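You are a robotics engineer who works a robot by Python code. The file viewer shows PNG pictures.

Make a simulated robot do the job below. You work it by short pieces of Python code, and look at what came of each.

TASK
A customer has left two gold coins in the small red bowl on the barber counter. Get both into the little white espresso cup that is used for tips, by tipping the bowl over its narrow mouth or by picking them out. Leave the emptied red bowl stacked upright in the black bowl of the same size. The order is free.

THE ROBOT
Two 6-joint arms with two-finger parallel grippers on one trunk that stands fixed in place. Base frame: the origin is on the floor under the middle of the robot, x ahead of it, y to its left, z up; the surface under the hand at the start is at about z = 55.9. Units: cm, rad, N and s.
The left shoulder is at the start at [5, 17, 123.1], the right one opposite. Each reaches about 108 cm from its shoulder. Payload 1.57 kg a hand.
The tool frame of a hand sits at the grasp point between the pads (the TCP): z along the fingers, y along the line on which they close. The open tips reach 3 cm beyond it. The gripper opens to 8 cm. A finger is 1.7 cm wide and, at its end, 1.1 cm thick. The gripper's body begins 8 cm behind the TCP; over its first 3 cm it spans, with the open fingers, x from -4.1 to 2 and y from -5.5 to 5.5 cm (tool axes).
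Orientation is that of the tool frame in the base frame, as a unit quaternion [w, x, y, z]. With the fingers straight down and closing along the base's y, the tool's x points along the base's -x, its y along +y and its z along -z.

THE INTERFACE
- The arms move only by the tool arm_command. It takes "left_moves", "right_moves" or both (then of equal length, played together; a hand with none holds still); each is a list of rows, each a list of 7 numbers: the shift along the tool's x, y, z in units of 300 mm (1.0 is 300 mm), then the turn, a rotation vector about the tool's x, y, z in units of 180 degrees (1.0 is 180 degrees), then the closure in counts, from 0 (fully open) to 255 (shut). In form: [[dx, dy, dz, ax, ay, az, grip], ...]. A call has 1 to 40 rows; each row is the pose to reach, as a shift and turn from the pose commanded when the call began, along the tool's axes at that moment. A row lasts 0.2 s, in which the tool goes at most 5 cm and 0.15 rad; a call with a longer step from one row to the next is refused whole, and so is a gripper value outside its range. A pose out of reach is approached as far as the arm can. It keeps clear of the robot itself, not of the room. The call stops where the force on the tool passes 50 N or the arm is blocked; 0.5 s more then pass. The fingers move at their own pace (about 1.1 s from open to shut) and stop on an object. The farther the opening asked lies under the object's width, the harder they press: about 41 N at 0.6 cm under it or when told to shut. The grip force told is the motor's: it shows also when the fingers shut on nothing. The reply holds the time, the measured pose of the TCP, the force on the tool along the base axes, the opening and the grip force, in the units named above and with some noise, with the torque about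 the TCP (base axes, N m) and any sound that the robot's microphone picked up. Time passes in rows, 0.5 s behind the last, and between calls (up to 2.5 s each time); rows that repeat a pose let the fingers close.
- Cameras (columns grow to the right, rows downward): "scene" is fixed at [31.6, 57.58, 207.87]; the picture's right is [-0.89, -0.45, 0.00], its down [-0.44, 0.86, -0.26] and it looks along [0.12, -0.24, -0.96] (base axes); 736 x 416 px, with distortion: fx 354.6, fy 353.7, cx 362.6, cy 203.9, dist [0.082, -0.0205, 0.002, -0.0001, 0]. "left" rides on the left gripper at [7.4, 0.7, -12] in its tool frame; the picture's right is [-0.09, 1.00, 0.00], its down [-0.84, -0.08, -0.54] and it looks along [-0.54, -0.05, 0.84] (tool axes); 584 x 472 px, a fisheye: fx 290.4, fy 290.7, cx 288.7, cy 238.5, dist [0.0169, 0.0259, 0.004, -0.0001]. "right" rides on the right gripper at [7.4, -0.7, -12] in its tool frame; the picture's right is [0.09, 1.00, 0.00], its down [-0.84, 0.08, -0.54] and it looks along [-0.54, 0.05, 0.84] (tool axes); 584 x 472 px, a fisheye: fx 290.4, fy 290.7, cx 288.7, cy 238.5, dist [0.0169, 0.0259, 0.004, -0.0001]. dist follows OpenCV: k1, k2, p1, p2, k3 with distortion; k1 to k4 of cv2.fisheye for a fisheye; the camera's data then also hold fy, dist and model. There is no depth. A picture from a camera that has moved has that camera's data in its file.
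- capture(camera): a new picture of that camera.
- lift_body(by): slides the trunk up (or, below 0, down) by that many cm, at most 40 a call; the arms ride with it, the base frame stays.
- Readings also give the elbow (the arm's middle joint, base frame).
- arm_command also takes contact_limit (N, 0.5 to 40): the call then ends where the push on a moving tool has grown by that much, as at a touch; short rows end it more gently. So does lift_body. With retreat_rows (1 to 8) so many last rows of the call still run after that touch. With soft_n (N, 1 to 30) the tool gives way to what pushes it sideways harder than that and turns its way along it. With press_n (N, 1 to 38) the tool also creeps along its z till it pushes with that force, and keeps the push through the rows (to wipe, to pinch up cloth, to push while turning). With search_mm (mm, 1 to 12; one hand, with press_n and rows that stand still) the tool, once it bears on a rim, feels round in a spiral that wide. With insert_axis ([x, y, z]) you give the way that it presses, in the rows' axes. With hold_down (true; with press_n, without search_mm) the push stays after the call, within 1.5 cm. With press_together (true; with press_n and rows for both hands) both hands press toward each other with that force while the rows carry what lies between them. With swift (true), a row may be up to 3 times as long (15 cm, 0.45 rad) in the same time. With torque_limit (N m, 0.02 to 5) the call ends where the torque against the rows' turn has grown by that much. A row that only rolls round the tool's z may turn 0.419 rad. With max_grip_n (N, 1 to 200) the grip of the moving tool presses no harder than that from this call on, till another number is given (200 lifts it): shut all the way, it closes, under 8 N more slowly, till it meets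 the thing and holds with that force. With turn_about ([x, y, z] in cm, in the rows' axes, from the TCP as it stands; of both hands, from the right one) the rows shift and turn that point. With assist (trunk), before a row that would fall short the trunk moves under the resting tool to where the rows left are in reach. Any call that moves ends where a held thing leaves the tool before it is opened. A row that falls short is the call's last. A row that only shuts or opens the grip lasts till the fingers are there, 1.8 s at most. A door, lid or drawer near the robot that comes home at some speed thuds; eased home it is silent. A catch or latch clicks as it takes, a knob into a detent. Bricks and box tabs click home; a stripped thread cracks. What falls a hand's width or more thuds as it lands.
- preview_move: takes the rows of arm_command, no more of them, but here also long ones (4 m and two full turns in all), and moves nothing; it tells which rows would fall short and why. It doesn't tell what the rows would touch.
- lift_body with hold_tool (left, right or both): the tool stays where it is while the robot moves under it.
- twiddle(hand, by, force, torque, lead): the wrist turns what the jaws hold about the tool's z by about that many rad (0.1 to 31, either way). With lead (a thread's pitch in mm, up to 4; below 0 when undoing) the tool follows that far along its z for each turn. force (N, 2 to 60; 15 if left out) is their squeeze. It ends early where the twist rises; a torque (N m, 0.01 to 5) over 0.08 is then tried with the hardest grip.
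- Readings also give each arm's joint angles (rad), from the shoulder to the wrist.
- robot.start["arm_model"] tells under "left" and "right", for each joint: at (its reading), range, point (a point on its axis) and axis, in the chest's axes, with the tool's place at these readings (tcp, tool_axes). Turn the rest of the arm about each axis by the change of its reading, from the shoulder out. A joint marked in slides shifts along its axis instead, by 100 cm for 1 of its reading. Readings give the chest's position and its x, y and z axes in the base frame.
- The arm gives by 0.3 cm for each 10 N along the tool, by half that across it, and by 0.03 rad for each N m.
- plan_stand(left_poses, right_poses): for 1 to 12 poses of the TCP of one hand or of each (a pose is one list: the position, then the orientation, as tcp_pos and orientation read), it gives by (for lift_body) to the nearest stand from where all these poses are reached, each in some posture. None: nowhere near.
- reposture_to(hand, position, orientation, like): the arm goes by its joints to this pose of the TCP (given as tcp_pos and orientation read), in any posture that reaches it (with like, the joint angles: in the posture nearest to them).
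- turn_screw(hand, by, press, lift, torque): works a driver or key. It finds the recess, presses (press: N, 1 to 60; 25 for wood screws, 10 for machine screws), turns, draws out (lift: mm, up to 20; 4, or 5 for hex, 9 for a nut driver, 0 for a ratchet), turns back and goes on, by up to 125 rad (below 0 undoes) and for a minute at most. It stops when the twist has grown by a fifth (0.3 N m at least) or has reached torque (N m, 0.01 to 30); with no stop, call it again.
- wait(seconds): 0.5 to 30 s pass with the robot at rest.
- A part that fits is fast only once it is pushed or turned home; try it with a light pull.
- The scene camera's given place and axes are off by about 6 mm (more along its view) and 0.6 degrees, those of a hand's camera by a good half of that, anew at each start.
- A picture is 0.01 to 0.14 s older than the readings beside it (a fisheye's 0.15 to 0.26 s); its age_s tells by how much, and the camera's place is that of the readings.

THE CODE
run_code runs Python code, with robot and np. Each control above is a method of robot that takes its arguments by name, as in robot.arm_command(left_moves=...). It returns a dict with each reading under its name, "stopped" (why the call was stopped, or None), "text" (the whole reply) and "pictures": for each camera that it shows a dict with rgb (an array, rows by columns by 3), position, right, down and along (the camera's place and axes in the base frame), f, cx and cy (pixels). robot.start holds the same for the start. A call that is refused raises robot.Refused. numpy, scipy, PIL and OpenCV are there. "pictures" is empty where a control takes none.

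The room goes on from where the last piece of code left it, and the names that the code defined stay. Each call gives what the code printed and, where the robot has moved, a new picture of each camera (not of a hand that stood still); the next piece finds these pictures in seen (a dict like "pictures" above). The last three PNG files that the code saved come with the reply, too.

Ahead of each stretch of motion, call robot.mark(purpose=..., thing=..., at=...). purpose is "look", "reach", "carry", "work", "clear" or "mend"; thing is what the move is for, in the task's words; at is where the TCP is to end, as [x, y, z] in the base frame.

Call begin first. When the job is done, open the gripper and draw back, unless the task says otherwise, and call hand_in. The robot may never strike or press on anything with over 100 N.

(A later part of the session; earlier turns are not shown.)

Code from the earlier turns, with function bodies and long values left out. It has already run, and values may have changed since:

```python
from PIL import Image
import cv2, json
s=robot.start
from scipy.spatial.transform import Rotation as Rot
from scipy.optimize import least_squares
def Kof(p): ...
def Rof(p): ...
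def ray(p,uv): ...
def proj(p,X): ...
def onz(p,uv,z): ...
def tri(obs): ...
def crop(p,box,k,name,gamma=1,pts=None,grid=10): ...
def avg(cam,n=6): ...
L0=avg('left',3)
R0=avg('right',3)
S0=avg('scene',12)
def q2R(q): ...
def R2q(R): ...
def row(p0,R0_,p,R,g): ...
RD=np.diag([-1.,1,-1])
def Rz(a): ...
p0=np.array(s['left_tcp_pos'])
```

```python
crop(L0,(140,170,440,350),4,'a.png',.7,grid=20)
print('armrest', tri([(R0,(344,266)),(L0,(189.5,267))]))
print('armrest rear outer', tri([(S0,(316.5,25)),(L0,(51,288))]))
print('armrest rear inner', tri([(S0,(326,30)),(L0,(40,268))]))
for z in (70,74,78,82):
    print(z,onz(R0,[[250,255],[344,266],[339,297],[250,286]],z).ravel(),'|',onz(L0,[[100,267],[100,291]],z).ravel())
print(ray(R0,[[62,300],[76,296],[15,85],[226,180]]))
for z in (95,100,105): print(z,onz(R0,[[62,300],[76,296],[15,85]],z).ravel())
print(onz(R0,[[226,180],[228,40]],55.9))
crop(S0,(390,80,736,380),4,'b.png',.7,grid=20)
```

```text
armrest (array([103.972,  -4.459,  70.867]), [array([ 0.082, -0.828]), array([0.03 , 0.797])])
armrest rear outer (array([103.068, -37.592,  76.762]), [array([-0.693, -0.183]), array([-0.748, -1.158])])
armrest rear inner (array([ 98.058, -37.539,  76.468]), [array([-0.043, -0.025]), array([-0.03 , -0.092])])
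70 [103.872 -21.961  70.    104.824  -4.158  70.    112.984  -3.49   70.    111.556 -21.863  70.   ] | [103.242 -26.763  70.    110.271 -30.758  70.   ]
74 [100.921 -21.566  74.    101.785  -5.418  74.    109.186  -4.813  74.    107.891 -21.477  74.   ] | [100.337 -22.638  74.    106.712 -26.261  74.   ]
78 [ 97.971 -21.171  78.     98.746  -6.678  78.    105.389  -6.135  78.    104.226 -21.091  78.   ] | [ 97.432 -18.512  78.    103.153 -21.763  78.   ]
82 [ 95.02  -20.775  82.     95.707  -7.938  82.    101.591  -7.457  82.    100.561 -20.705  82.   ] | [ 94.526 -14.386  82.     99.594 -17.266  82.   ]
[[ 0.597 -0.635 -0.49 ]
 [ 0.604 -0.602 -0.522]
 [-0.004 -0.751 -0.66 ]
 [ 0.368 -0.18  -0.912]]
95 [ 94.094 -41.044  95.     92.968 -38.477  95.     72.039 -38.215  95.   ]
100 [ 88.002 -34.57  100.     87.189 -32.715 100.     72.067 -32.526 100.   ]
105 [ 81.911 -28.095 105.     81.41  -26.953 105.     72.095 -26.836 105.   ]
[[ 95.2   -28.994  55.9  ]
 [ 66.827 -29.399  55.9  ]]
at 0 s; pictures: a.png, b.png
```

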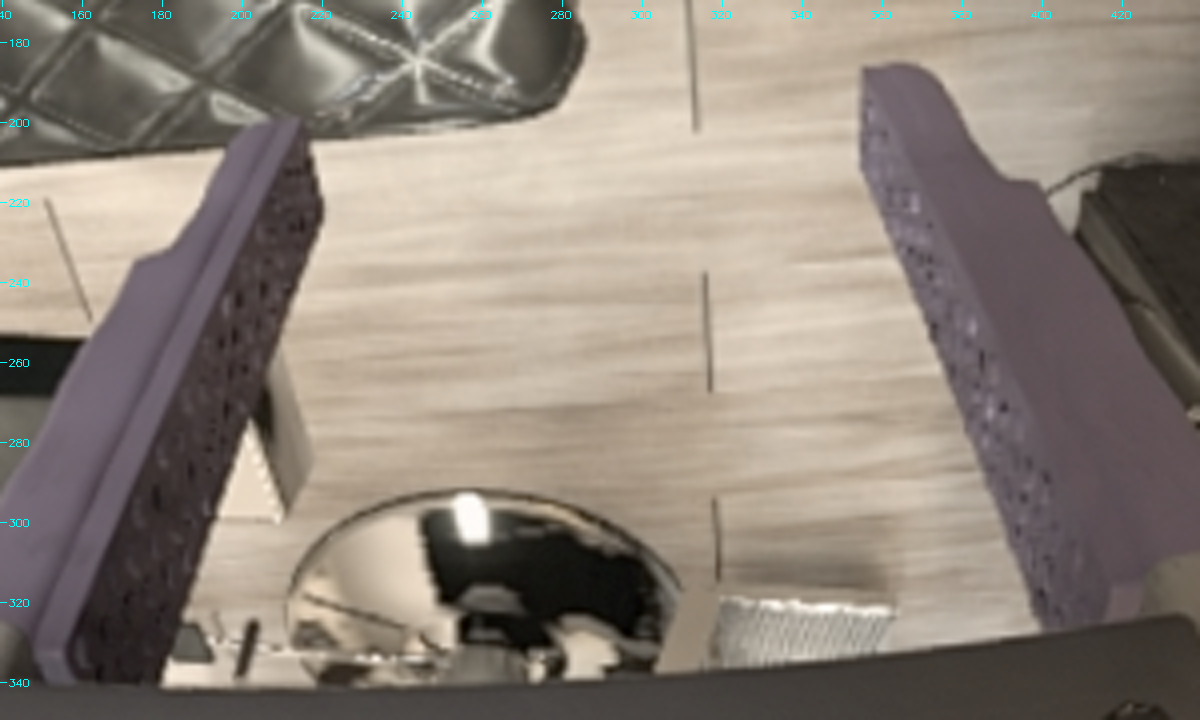

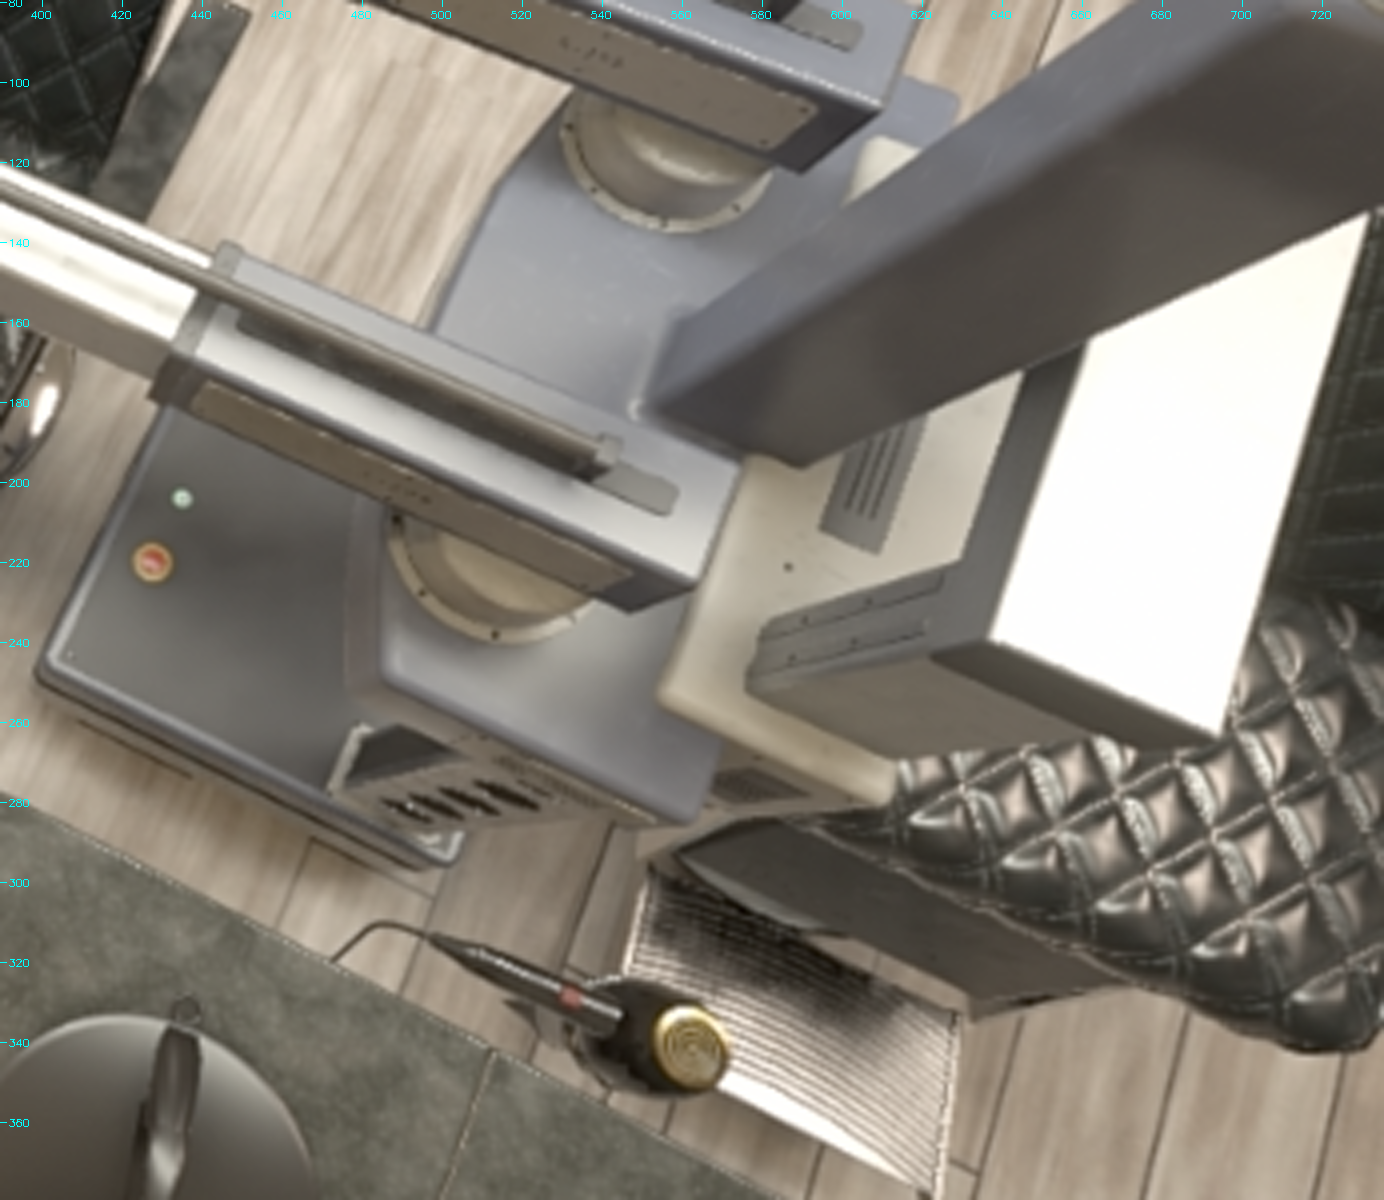

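```python
SH=np.array([5.15,17.02]); d2r=np.pi/180
def E(ax,a): return Rot.from_euler(ax,a).as_matrix()
def fk(q,wz):
    R=E('z',q[0])@E('x',-q[2])@E('y',-(q[3]+np.pi/2))@E('z',q[4])@RD
    W=np.r_[SH+q[1]*np.array([np.cos(q[0]),np.sin(q[0])]),wz]
    return W+22*R[:,2],R
def ik(p,R):
    W=p-22*R[:,2];v=W[:2]-SH;pan=np.arctan2(v[1],v[0]);A=E('z',-pan)@R
    z=A[:,2];q6=-np.arccos(z[0]);q5=-np.arctan2(z[1],-z[2])
    B=(E('x',-q5)@E('y',-(q6+np.pi/2))).T@A@RD.T
    return np.array([pan,np.linalg.norm(v),q5,q6,np.arctan2(B[1,0],B[0,0])]),W[2]
def qs(q): return np.round(q*[1/d2r,1,1/d2r,1/d2r,1/d2r],1)
def grasp(C,Rr,beta,phi,lam,depth,ahead=1.7):
    beta,phi,lam=beta*d2r,phi*d2r,lam*d2r
    o=np.array([np.cos(phi),np.sin(phi),0]);t=np.array([np.sin(phi),-np.cos(phi),0])
    g=-o*np.sin(beta)-np.array([0,0,np.cos(beta)])
    z=g*np.cos(lam)+t*np.sin(lam);x=-g*np.sin(lam)+t*np.cos(lam)
    R=np.c_[x,np.cross(z,x),z]
    tip=np.array(C)+Rr*o+g*(depth-.85*np.sin(lam))+t*(ahead-.85*np.cos(lam))
    return tip-3*z,R
def pour_pose(Tb,Rb,Rr,D,th,cupxy,wdir,back,side=0):
    # Tb,Rb: tool in the bowl's frame (origin rim centre). D: lip depth under wrist. returns tool pose with lip z=0
    Wb=Tb-22*Rb[:,2];L=np.hypot(*Wb[:2]);H=Wb[2];th=th*d2r
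    al=np.arccos(np.clip((D-H*np.cos(th))/(L*np.sin(th))-Rr/L,-1,1))
    az=np.arctan2(-Wb[1],-Wb[0])-al
    B=E('y',th)@E('z',-az);lip=Rr*np.array([np.cos(az),np.sin(az),0])
    off=np.array([-back,side,0]);w=B@(Wb-lip)+off
    yaw=wdir*d2r-np.arctan2(w[1],w[0]);Y=E('z',yaw);B=Y@B
    Cb=np.r_[cupxy,0]+Y@off-B@lip
    return Cb+B@Tb,B@Rb,dict(al=al/d2r,az=az/d2r,yaw=yaw/d2r,B=B,C=Cb)
C=np.array([48.9,58.9,92.])
for lam in (55,62):
  p,R=grasp(C,5.8,28,215,lam,2.1);q,wz=ik(p,R);print('lam',lam,p,qs(q),wz, np.abs(fk(q,wz)[0]-p).max())
  for D in (7,10,13):
    for wdir in (-55,-42):
      print(' D',D,wdir)
      for th in (55,70,85,100,110,118):
        pp,RR,i=pour_pose(p-C,R,5.9,D,th,[28.96,56.5],wdir,1.4);qq,w=ik(pp,RR)
        print('   ',th,qs(qq),round(i['al'],1),round(i['az'],1),round(i['yaw'],1))
```

```text
lam 55 [44.741 54.468 92.28 ] [ 23.2  49.  -59.4 -84.5 -60.2] 103.42153647675205 0.0
 D 7 -55
    55 [  28.8   42.4  -92.  -116.9 -104.8] 103.7 -10.3 15.8
    70 [  27.9   42.5  -96.5 -112.4 -122.1] 96.6 -3.3 14.9
    85 [  27.1   42.6  -99.1 -106.9 -138.6] 89.7 3.7 12.3
    100 [  26.3   42.6  -99.7 -101.  -154.9] 81.8 11.5 8.0
    110 [  25.6   42.7  -99.1  -97.2 -166.1] 75.4 18.0 3.7
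    118 [  25.1   42.8  -98.   -94.4 -175.5] 69.0 24.3 -0.8
 D 7 -42
    55 [  30.2   47.6  -92.3 -128.5 -105.3] 103.7 -10.3 28.8
    70 [  29.4   47.8  -97.2 -123.8 -123.6] 96.6 -3.3 27.9
    85 [  28.8   48.   -99.8 -118.1 -140.6] 89.7 3.7 25.3
    100 [  28.1   48.2 -100.3 -112.  -157. ] 81.8 11.5 21.0
    110 [  27.5   48.3  -99.5 -108.2 -168. ] 75.4 18.0 16.7
    118 [  27.    48.5  -98.2 -105.3 -177.1] 69.0 24.3 12.2
 D 10 -55
    55 [  28.8   42.4  -85.2 -116.8 -106.3] 94.3 -0.9 21.2
    70 [  28.2   42.4  -89.7 -111.8 -123.7] 88.5 4.8 17.5
    85 [  27.5   42.5  -92.3 -106.  -140.5] 82.0 11.3 12.7
    100 [  26.7   42.6  -92.8  -99.9 -157.5] 73.9 19.4 6.2
    110 [  26.1   42.7  -92.1  -96.  -169.3] 66.8 26.5 0.3
    118 [  25.5   42.7  -90.8  -93.2 -179.5] 59.5 33.9 -5.8
 D 10 -42
    55 [  30.2   47.5  -84.5 -128.4 -105.1] 94.3 -0.9 34.2
    70 [  29.7   47.7  -89.6 -123.3 -123.6] 88.5 4.8 30.5
    85 [  29.1   47.9  -92.4 -117.4 -141. ] 82.0 11.3 25.7
    100 [  28.4   48.   -93.  -111.1 -158.1] 73.9 19.4 19.2
    110 [  27.9   48.2  -92.2 -107.2 -169.7] 66.8 26.5 13.3
    118 [  27.4   48.4  -90.8 -104.3 -179.6] 59.5 33.9 7.2
 D 13 -55
    55 [  29.4   42.3  -78.  -116.2 -107.2] 85.0 8.4 26.3
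    70 [  29.    42.4  -82.7 -110.7 -125.2] 80.4 13.0 19.9
    85 [  28.4   42.4  -85.3 -104.4 -142.7] 74.2 19.1 12.7
    100 [  27.7   42.5  -85.8  -98.  -160.6] 65.7 27.7 3.8
    110 [  27.    42.6  -84.9  -94.  -173.4] 57.7 35.7 -4.0
    118 [ 26.3  42.6 -83.3 -91.2 175. ] 48.8 44.5 -12.3
 D 13 -42
    55 [  30.7   47.4  -76.4 -127.6 -104.2] 85.0 8.4 39.3
    70 [  30.4   47.5  -81.9 -122.2 -123.5] 80.4 13.0 32.9
    85 [  29.9   47.6  -85.  -115.9 -141.7] 74.2 19.1 25.7
    100 [  29.2   47.8  -85.6 -109.4 -159.7] 65.7 27.7 16.8
    110 [  28.7   48.   -84.7 -105.3 -172.4] 57.7 35.7 9.0
    118 [  28.1   48.1  -83.2 -102.3  176.4] 48.8 44.5 0.7
lam 62 [44.899 54.453 92.052] [ 21.8  50.5 -65.5 -89.3 -59.3] 101.17143669590934 7.105427357601002e-15
 D 7 -55
    55 [  28.4   42.4  -93.1 -117.3 -109.6] 99.3 -1.5 23.0
    70 [  27.8   42.5  -97.2 -112.2 -126.1] 94.4 3.4 21.0
    85 [  27.2   42.5  -99.5 -106.3 -141.8] 89.2 8.6 17.9
    100 [  26.6   42.6  -99.9 -100.1 -157.3] 83.1 14.7 13.5
    110 [  26.1   42.7  -99.2  -96.2 -167.9] 77.9 19.9 9.5
    118 [  25.6   42.7  -98.   -93.3 -176.6] 72.8 25.0 5.3
 D 7 -42
    55 [  29.9   47.6  -93.5 -128.8 -110.4] 99.3 -1.5 36.0
    70 [  29.4   47.8  -98.  -123.5 -127.8] 94.4 3.4 34.0
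    85 [  28.9   47.9 -100.3 -117.5 -143.9] 89.2 8.6 30.9
    100 [  28.3   48.1 -100.5 -111.2 -159.4] 83.1 14.7 26.5
    110 [  27.9   48.2  -99.5 -107.2 -169.7] 77.9 19.9 22.5
    118 [  27.5   48.3  -98.2 -104.3 -178.2] 72.8 25.0 18.3
 D 10 -55
    55 [  28.5   42.4  -85.9 -117.2 -110. ] 90.3 7.5 28.2
    70 [  28.1   42.5  -90.2 -111.7 -126.9] 86.6 11.2 23.6
    85 [  27.6   42.5  -92.5 -105.5 -143. ] 81.8 16.0 18.3
    100 [  27.    42.6  -92.9  -99.2 -159.1] 75.4 22.4 11.8
    110 [  26.5   42.6  -92.1  -95.1 -170.2] 69.8 28.0 6.3
    118 [  26.    42.7  -90.8  -92.2 -179.6] 63.8 34.0 0.7
 D 10 -42
    55 [  29.9   47.6  -85.3 -128.7 -109. ] 90.3 7.5 41.2
    70 [  29.6   47.7  -90.2 -123.2 -126.9] 86.6 11.2 36.6
    85 [  29.2   47.8  -92.7 -116.9 -143.6] 81.8 16.0 31.3
    100 [  28.7   48.   -93.1 -110.5 -159.7] 75.4 22.4 24.8
    110 [  28.2   48.1  -92.2 -106.4 -170.6] 69.8 28.0 19.3
    118 [  27.8   48.2  -90.8 -103.4 -179.8] 63.8 34.0 13.7
 D 13 -55
    55 [  29.    42.4  -78.4 -116.5 -109.8] 81.3 16.5 33.3
    70 [  28.9   42.4  -83.  -110.7 -127.4] 78.7 19.1 26.0
    85 [  28.6   42.4  -85.4 -104.1 -144.3] 74.2 23.6 18.5
    100 [  28.    42.5  -85.8  -97.5 -161.4] 67.6 30.2 9.7
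    110 [  27.4   42.5  -84.9  -93.3 -173.4] 61.1 36.7 2.4
    118 [ 26.9  42.6 -83.3 -90.4 176.2] 54.1 43.7 -5.0
 D 13 -42
    55 [  30.4   47.5  -76.8 -127.9 -106.9] 81.3 16.5 46.3
    70 [  30.3   47.5  -82.2 -122.2 -125.8] 78.7 19.1 39.0
    85 [  30.    47.6  -85.1 -115.6 -143.3] 74.2 23.6 31.5
    100 [  29.5   47.7  -85.6 -108.9 -160.5] 67.6 30.2 22.7
    110 [  29.    47.9  -84.7 -104.7 -172.3] 61.1 36.7 15.4
    118 [  28.5   48.   -83.2 -101.6  177.5] 54.1 43.7 8.0
at 0 s; pictures: none, as the robot has not moved
```

```python
CAMP=np.array([7.4,.7,-12]);
def cam_at(p,R):
    Rc=(q2R(s['left_orientation']).T@Rof(s['pictures']['left']).T)
    M=(R@Rc).T;c=dict(L0);c.update(position=p+R@CAMP,right=M[0],down=M[1],along=M[2]);return c
WZ=123.0
cmd=dict(p=np.array([79.42,17.02,101.0]),R=RD.copy())
def sm(n): 
    u=np.arange(1,n+1)/n; return u*u*(3-2*u)
def rows_of(poses,g):
    gs=np.broadcast_to(g,len(poses))
    return [row(cmd['p'],cmd['R'],p,R,k) for (p,R),k in zip(poses,gs)]
def steps(poses):
    P=[(cmd['p'],cmd['R'])]+list(poses)
    return max(np.linalg.norm(a[0]-b[0]) for a,b in zip(P,P[1:])),max(Rot.from_matrix(a[1].T@b[1]).magnitude() for a,b in zip(P,P[1:]))
def path_to(p,R,n):
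    # straight in xy for the TCP, wrist height kept
    wz=(cmd['p']-22*cmd['R'][:,2])[2];rv=Rot.from_matrix(cmd['R'].T@R).as_rotvec();out=[]
    for u in sm(n):
        Ru=cmd['R']@Rot.from_rotvec(rv*u).as_matrix();pu=cmd['p']+(np.array(p)-cmd['p'])*u;pu[2]=wz+22*Ru[2,2];out.append((pu,Ru))
    return out
pg,Rg=grasp(C,5.8,28,225,58,2.1)
poses=path_to(pg,Rg,20)
print(steps(poses))
for p,R in poses[1::3]: print(p,qs(ik(p,R)[0]),proj(cam_at(p,R),[C,[29,56.5,93.5],[46.4,77.4,92]]).ravel())
print(robot.preview_move(left_moves=rows_of(poses,110))['text'])
```

```text
(np.float64(3.862062482582988), 0.0887453536686732)
[ 78.474  18.05  101.01 ] [  0.4  73.8  -1.3 -91.2  -1.2] [ 666.934 -108.24   648.169 -308.9    737.481  -70.549]
[ 74.143  22.769 101.321] [  2.4  71.5  -7.7 -96.1  -6.9] [ 571.063  -79.159  528.233 -253.33   645.26   -58.148]
[ 67.531  29.971 102.61 ] [   5.5   67.8  -18.7 -101.8  -16.8] [ 456.401  -18.308  390.694 -162.735  532.689  -20.202]
[ 60.007  38.167 105.189] [   9.7   63.2  -33.1 -104.8  -29.7] [360.27   71.643 278.019 -55.737 437.707  42.229]
[ 52.94   45.866 108.535] [  14.7   58.6  -47.5 -103.2  -42.5] [297.308 177.627 199.56   55.296 373.517 117.595]
[ 47.696  51.578 111.474] [ 19.4  55.  -58.  -98.8 -51.4] [269.389 267.441 156.577 148.86  340.559 183.694]
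[ 45.644  53.813 112.706] [ 21.6  53.6 -61.9 -96.2 -54.6] [263.47  304.119 143.745 188.384 331.319 211.629]
every row is in reach
at 0 s; pictures: scene
```

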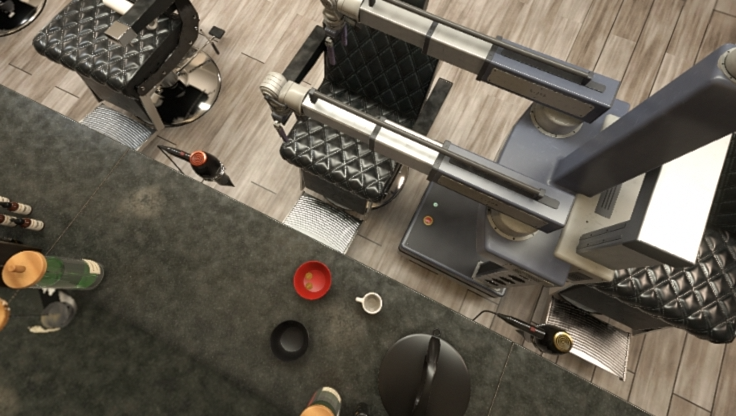

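```python
def show(r):
    global last
    last=r;p=np.array(r['left_tcp_pos']);R=q2R(r['left_orientation'])
    print('stopped',r['stopped'],'t',r['time_s'],'tcp',p,'err',p-cmd['p'],'roterr',Rot.from_matrix(R@cmd['R'].T).as_rotvec(),'F',r['left_contact_force'],'M',r['left_moment'],'w',r['left_grip_width'],'gf',r['left_grasp_force'],'q',r['left_joint angles'],'chest',r['chest position'])
    for l in r['text'].split('\n'):
        if not l.startswith(('left_','right_','time_s','chest','trunk')): print('  >>',l)
def go(poses,g,**k):
    r=robot.arm_command(left_moves=rows_of(poses,g),**k)
    if r['stopped'] is None: cmd['p'],cmd['R']=poses[-1][0].copy(),poses[-1][1].copy()
    else: cmd['p'],cmd['R']=np.array(r['left_tcp_pos']),q2R(r['left_orientation'])
    show(r);return r
u=.82
Rm=RD@Rot.from_rotvec(u*Rot.from_matrix(RD.T@Rg).as_rotvec()).as_matrix();pm=cmd['p']+u*(pg-cmd['p'])
poses=path_to(pm,Rm,16);print(steps(poses))
robot.mark(purpose='reach',thing='small red bowl',at=[float(x) for x in poses[-1][0]])
r=go(poses,0)
L1=avg('left',6)
crop(L1,(150,40,420,270),5,'a.png',.8,grid=20)
```

```text
(np.float64(3.9155188723134855), 0.09079285960746483)
stopped None t 3.6 tcp [ 51.66  47.31 109.07] err [-0.064  0.119 -0.117] roterr [-0.002  0.001 -0.001] F [-0.1, 0.3, 1.2] M [0.01, -0.02, -0.01] w 7.99 gf 0.0 q [0.274, 0.0, 0.073, 0.103, -0.871, -1.787, -0.78] chest [0.22, 0.05, 122.91]
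  >> left joints allow a turn about the tool's z of: [2.094, -3.665]
at 4 s; pictures: scene, left, a.png
```

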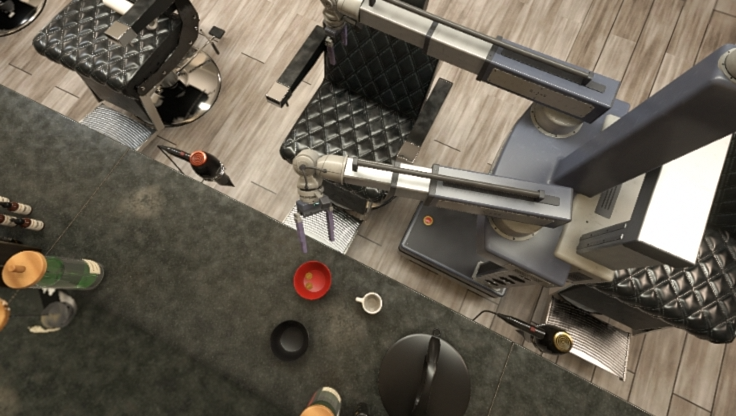

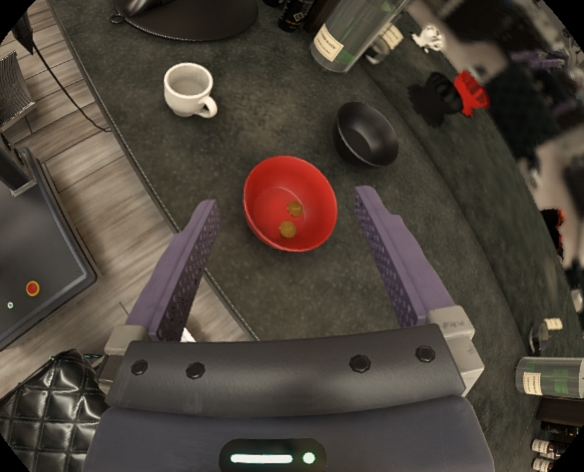

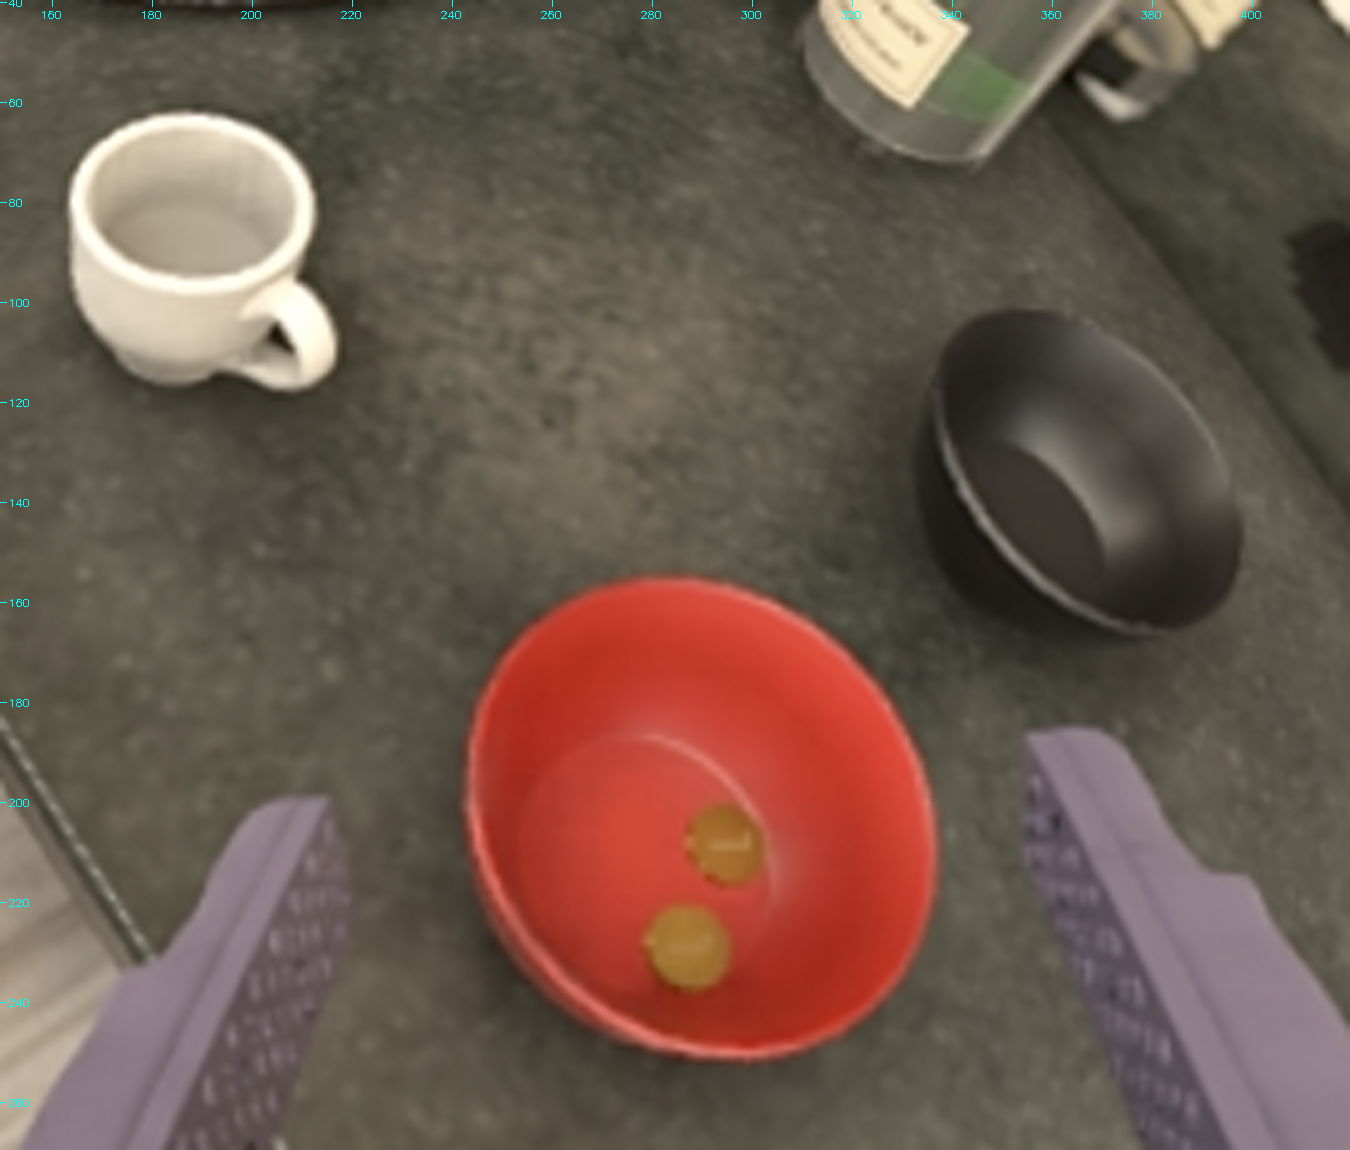

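```python
from scipy.ndimage import map_coordinates, gaussian_filter1d
def circ(c,r,n=72,B=None,a=None):
    a=np.linspace(0,2*np.pi,n,endpoint=False) if a is None else a
    P=np.c_[r*np.cos(a),r*np.sin(a),0*a]
    return np.array(c)+(P if B is None else P@B.T)
def edges(p,X,chan,sign,w=4,thr=0):
    uv=proj(p,X);t=np.roll(uv,-1,0)-np.roll(uv,1,0);n=np.c_[t[:,1],-t[:,0]];n/=np.linalg.norm(n,axis=1,keepdims=True)
    if np.sum(n*(uv-uv.mean(0)))<0:n=-n
    im=np.asarray(p['rgb'],float)@np.array(chan,float);ss=np.arange(-w,w+.01,.1);out=[];st=[]
    for a,b in zip(uv,n):
        P=a+ss[:,None]*b;v=map_coordinates(im,[P[:,1],P[:,0]],order=1,mode='nearest');g=sign*gaussian_filter1d(v,5,order=1,mode='nearest')*10
        k=np.argmax(g);out.append(P[k]);st.append(g[k])
    out=np.array(out);st=np.array(st);return out[st>thr]
def fitc(obs,x0,fixz=None):
    def f(x):
        z=x[2] if fixz is None else fixz
        return np.concatenate([np.linalg.norm(onz(p,uv,z)[:,:2]-x[:2],axis=1)-x[3] for p,uv in obs])
    o=least_squares(f,x0,loss='soft_l1',f_scale=.04);return o.x,np.median(np.abs(o.fun))
print(tri([(S0,(312,279.8)),(L1,(290,201))]),tri([(S0,(314,280.5)),(L1,(278.5,212))]))
print(tri([(S0,(371.8,302.6)),(L1,(188,80))]),tri([(S0,(289,340)),(L1,(367,133))]))
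print(tri([(S0,(308.4,275.3)),(L1,(287.3,229))]),tri([(S0,(308.6,285.8)),(L1,(295,208.3))]))
crop(L1,(235,148,345,258),10,'a.png',.9)
crop(L1,(325,92,405,180),12,'b.png',.45)
crop(L1,(155,55,225,125),14,'c.png',1.5)
```

```text
(array([49.145, 58.939, 91.029]), [array([-0.042,  0.028]), array([-0.075, -0.034])]) (array([49.158, 58.921, 86.841]), [array([-0.322,  0.001]), array([-0.652, -0.392])])
(array([28.866, 56.426, 92.482]), [array([ 0.302, -0.132]), array([0.84 , 0.133])]) (array([46.545, 77.464, 91.796]), [array([-0.25 , -0.006]), array([-0.363, -0.291])])
(array([51.654, 58.296, 87.259]), [array([-0.53 , -0.068]), array([-1.066, -0.758])]) (array([49.94 , 61.216, 87.094]), [array([-0.527, -0.049]), array([-1.02 , -0.697])])
at 4 s; pictures: a.png, b.png, c.png
```

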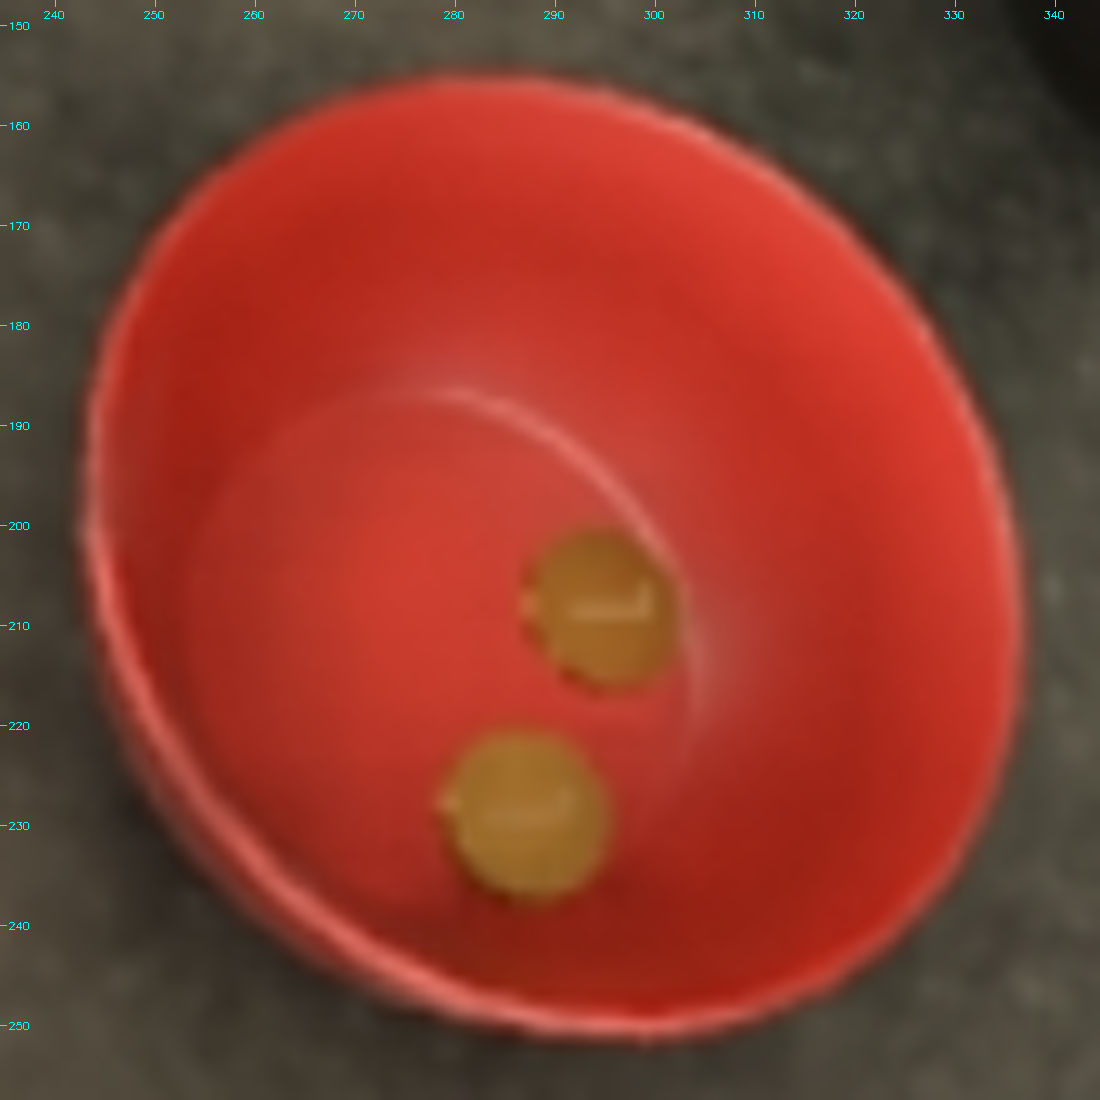

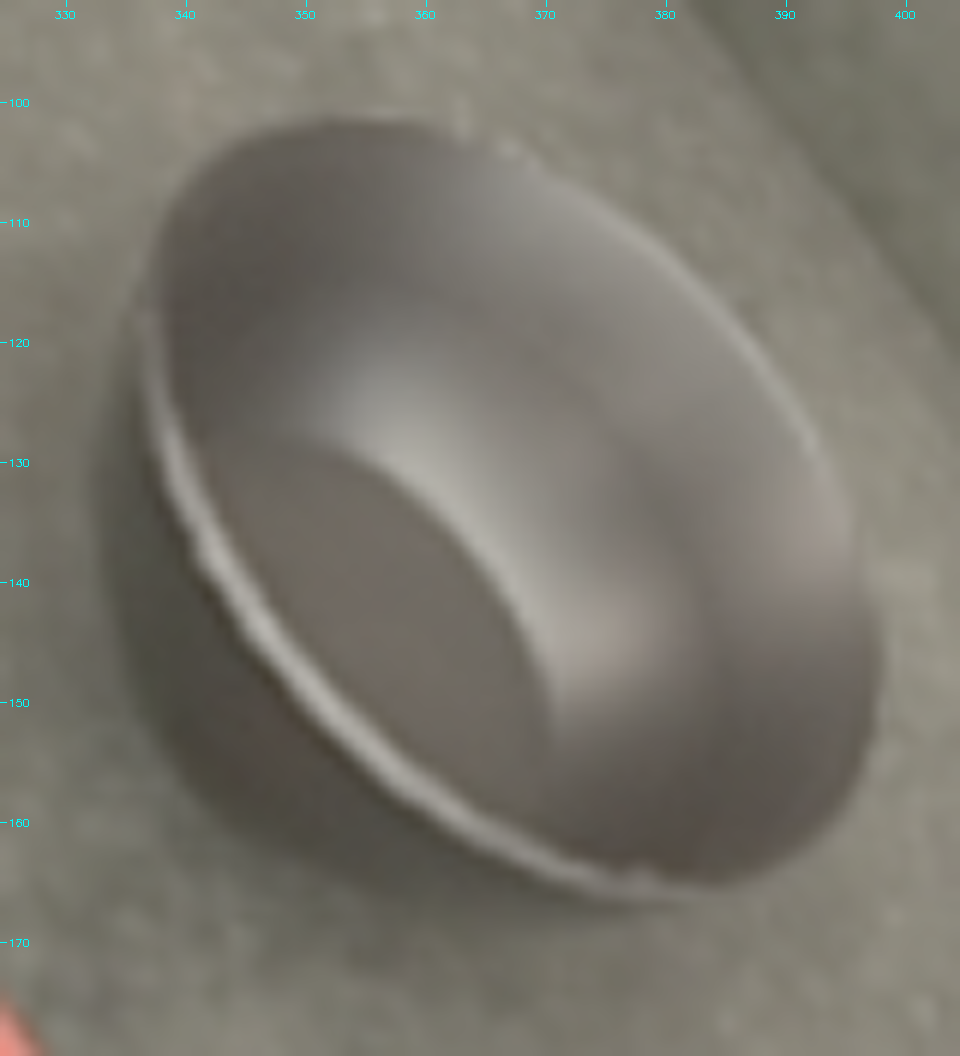

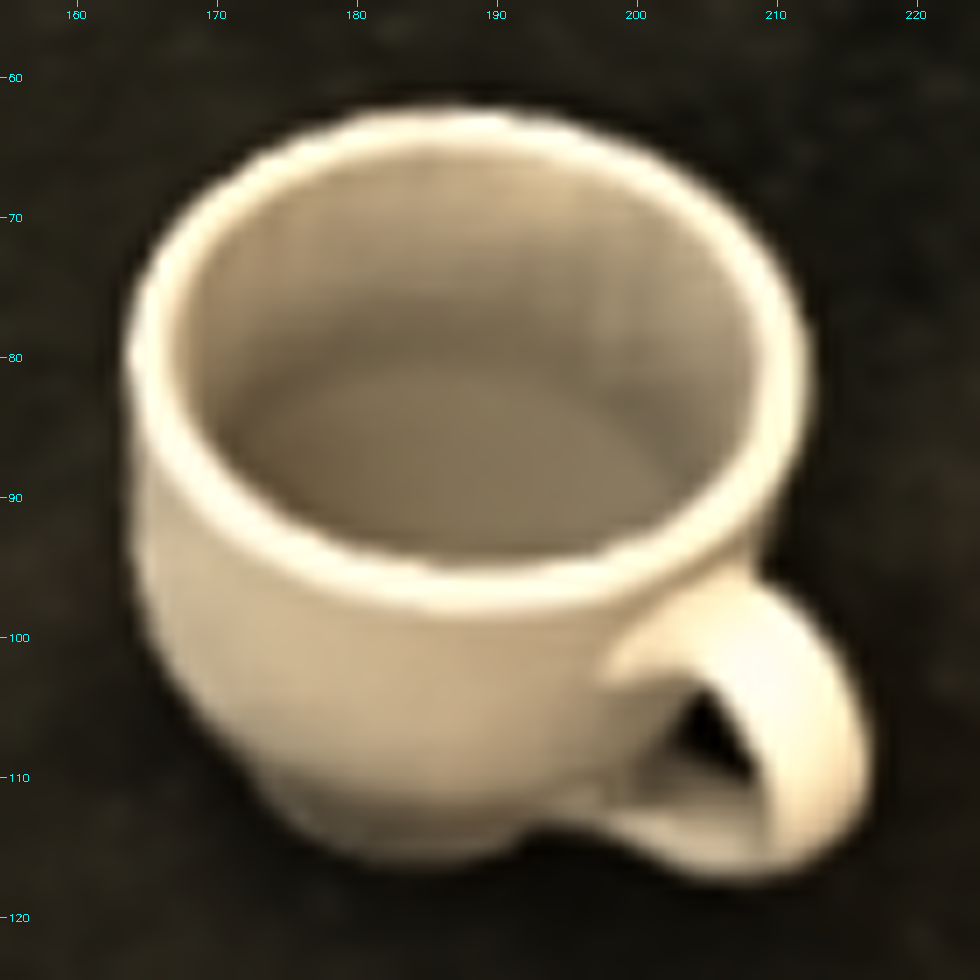

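```python
RED=(1,-.5,-.5);LUM=(.3,.59,.11)
print(L1['position'])
x=np.array([49.1,58.9,91.2,6.0])
for it in range(2):
    e0=edges(S0,circ(x[:3],x[3]),(1,0,0),-1,2);X=circ(x[:3],x[3]);e1=edges(L1,X,(1,0,0),-1,3)
    a=np.arange(72)*5;e1=e1[(a<215)|(a>335)]
    x,res=fitc([(S0,e0),(L1,e1)],x)
print('red',x,res);red=x;red_e={'S0':e0,'L1':e1}
print(' L1 only',fitc([(L1,e1)],x,x[2]),' S only',fitc([(S0,e0)],x,x[2]))
fl=np.array([[278,186.7],[285,188.5],[292,193],[298,199.5],[303.7,214],[302.5,222],[270,187.5],[262,191.3],[255,199],[253,208]])
for z in (86.4,86.7,87,87.3): print('floor',z,fitc([(L1,fl)],[49,59,z,3.6],z))
x=np.array([28.87,56.43,92.5,3.2])
for it in range(2):
    e0=edges(S0,circ(x[:3],x[3]),LUM,-1,2);e1=edges(L1,circ(x[:3],x[3]),LUM,-1,2)
    x,res=fitc([(S0,e0),(L1,e1)],x)
print('cup out',x,res);cupo=x;cupo_e={'S0':e0,'L1':e1}
x=np.r_[x[:3],2.65]
for it in range(2):
    e0=edges(S0,circ(x[:3],x[3]),LUM,1,2);e1=edges(L1,circ(x[:3],x[3]),LUM,1,2)
    x,res=fitc([(S0,e0),(L1,e1)],x)
print('cup in',x,res);cupi=x;cupi_e={'S0':e0,'L1':e1}
bk=np.array([[355,101.3],[346,103],[339,109],[336.3,117],[337,128],[342,140],[350,151],[361,161],[374,166.3],[384,165.3],[392,161.5],[397,153],[398,145],[395.5,133],[388,119],[378,109.3],[367,103.5]])
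e0=edges(S0,circ([46.55,77.5,91.3],6.0),LUM,1,2,2.5)
blk,res=fitc([(S0,e0),(L1,bk)],[46.5,77.5,91.3,6]);print('black',blk,res);blk_e={'S0':e0,'L1':bk}
def silplot(items,name):
    im=np.full((700,900,3),255,np.uint8);T=lambda r,z:(int(r*120),int(-z*110+40))
    for r_ in range(8):cv2.line(im,T(r_,0),T(r_,-6),(200,200,200));cv2.putText(im,str(r_),T(r_,.1),0,.5,(0,0,0))
    for z in range(7):cv2.line(im,T(0,-z),T(7,-z),(200,200,200));cv2.putText(im,str(-z),T(.1,-z),0,.5,(0,0,0))
    for p,c,uvs,col in items:
        for uv in uvs:
            zs=np.linspace(0,-6,40);rr=[np.linalg.norm(onz(p,uv,c[2]+z)[0,:2]-c[:2]) for z in zs]
            cv2.polylines(im,[np.array([T(a,b) for a,b in zip(rr,zs)])],False,col,1,cv2.LINE_AA)
    Image.fromarray(im).save(name)
cr=fitc([(L1,red_e['L1'])],red,red[2])[0];cb=fitc([(L1,bk)],red*[0,0,1,1]+[46.5,77.5,0,0],red[2])[0];print(cr,cb)
silplot([(L1,cr,[[245.5,219],[250,229],[256,236.5],[263,242.7],[270,246.5]],(255,0,0)),(L1,cb,[[335,118],[333,124],[331.8,132],[333,142],[336,152],[341,159],[350,164],[360,166.5]],(0,0,0))],'a.png')
crop(S0,(350,286,388,320),24,'b.png',1.5,grid=5)
```

```text
[ 51.37  40.56 121.7 ]
Traceback (most recent call last):
  File "code11", line 7, in <module>
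    a=np.arange(72)*5;e1=e1[(a<215)|(a>335)]
                         ~~^^^^^^^^^^^^^^^^^
IndexError: boolean index did not match indexed array along axis 0; size of axis is 71 but size of corresponding boolean axis is 72
at 4 s; pictures: none, as the robot has not moved
```

```python
x=np.array([49.1,58.9,91.2,6.0])
for it in range(3):
    e0=edges(S0,circ(x[:3],x[3]),(1,0,0),-1,2);X=circ(x[:3],x[3]);e1=edges(L1,X,(1,0,0),-1,3,-99)
    a=np.arange(72)*5;e1=e1[(a<225)|(a>330)]
    x,res=fitc([(S0,e0),(L1,e1)],x)
print('red',x,res);red=x;red_e={'S0':e0,'L1':e1}
print(' L1 only',fitc([(L1,e1)],x,x[2]),' S only',fitc([(S0,e0)],x,x[2]))
fl=np.array([[278,186.7],[285,188.5],[292,193],[298,199.5],[303.7,214],[302.5,222],[270,187.5],[262,191.3],[255,199],[253,208]])
for z in (86.4,86.7,87,87.3): print('floor',z,fitc([(L1,fl)],[49,59,z,3.6],z))
x=np.array([28.87,56.43,92.5,3.2])
for it in range(2):
    e0=edges(S0,circ(x[:3],x[3]),LUM,-1,2);e1=edges(L1,circ(x[:3],x[3]),LUM,-1,2)
    x,res=fitc([(S0,e0),(L1,e1)],x)
print('cup out',x,res);cupo=x;cupo_e={'S0':e0,'L1':e1}
x=np.r_[x[:3],2.65]
for it in range(2):
    e0=edges(S0,circ(x[:3],x[3]),LUM,1,2);e1=edges(L1,circ(x[:3],x[3]),LUM,1,2)
    x,res=fitc([(S0,e0),(L1,e1)],x)
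print('cup in',x,res);cupi=x;cupi_e={'S0':e0,'L1':e1}
bk=np.array([[355,101.3],[346,103],[339,109],[336.3,117],[337,128],[342,140],[350,151],[361,161],[374,166.3],[384,165.3],[392,161.5],[397,153],[398,145],[395.5,133],[388,119],[378,109.3],[367,103.5]])
e0=edges(S0,circ([46.55,77.5,91.3],6.0),LUM,1,2,2.5)
blk,res=fitc([(S0,e0),(L1,bk)],[46.5,77.5,91.3,6]);print('black',blk,res);blk_e={'S0':e0,'L1':bk}
def silplot(items,name):
    im=np.full((700,900,3),255,np.uint8);T=lambda r,z:(int(r*110),int(-z*110+40))
    for r_ in range(8):cv2.line(im,T(r_,0),T(r_,-6),(200,200,200));cv2.putText(im,str(r_),T(r_,.1),0,.5,(0,0,0))
    for z in range(7):cv2.line(im,T(0,-z),T(7,-z),(200,200,200));cv2.putText(im,str(-z),T(.1,-z),0,.5,(0,0,0))
    for p,c,uvs,col in items:
        for uv in uvs:
            zs=np.linspace(0,-6,40);rr=[np.linalg.norm(onz(p,uv,c[2]+z)[0,:2]-c[:2]) for z in zs]
            cv2.polylines(im,[np.array([T(a,b) for a,b in zip(rr,zs)])],False,col,1,cv2.LINE_AA)
    Image.fromarray(im).save(name)
cr=fitc([(L1,red_e['L1'])],red,red[2])[0];cb=fitc([(L1,bk)],red*[0,0,1,1]+[46.5,77.5,0,0],red[2])[0];cr[2]=cb[2]=red[2];print(cr,cb)
silplot([(L1,cr,[[245.5,219],[250,229],[256,236.5],[263,242.7],[270,246.5]],(255,0,0)),(L1,cb,[[335,118],[333,124],[331.8,132],[333,142],[336,152],[341,159],[350,164],[360,166.5]],(0,0,0))],'a.png')
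crop(S0,(350,286,388,320),24,'b.png',1.5,grid=5)
```

```text
red [49.141 58.735 91.971  6.094] 0.08972902474119238
 L1 only (array([49.369, 58.751, 91.994,  6.151]), np.float64(0.013376790658074622))  S only (array([49.054, 58.705, 91.971,  6.079]), np.float64(0.02621877921437621))
floor 86.4 (array([49.244, 59.275, 86.4  ,  3.722]), np.float64(0.03364865493595737))
floor 86.7 (array([49.262, 59.116, 86.7  ,  3.69 ]), np.float64(0.033390415796506145))
floor 87 (array([49.28 , 58.957, 87.   ,  3.659]), np.float64(0.03313196086750603))
floor 87.3 (array([49.298, 58.798, 87.307,  3.627]), np.float64(0.032872534321370495))
cup out [28.924 56.409 92.655  3.198] 0.0654402166736956
cup in [28.911 56.4   92.648  2.61 ] 0.0692905477525112
black [46.446 77.365 92.318  5.738] 0.07622433151041719
[49.369 58.751 91.971  6.151] [46.681 77.844 91.971  6.208]
at 4 s; pictures: a.png, b.png
```

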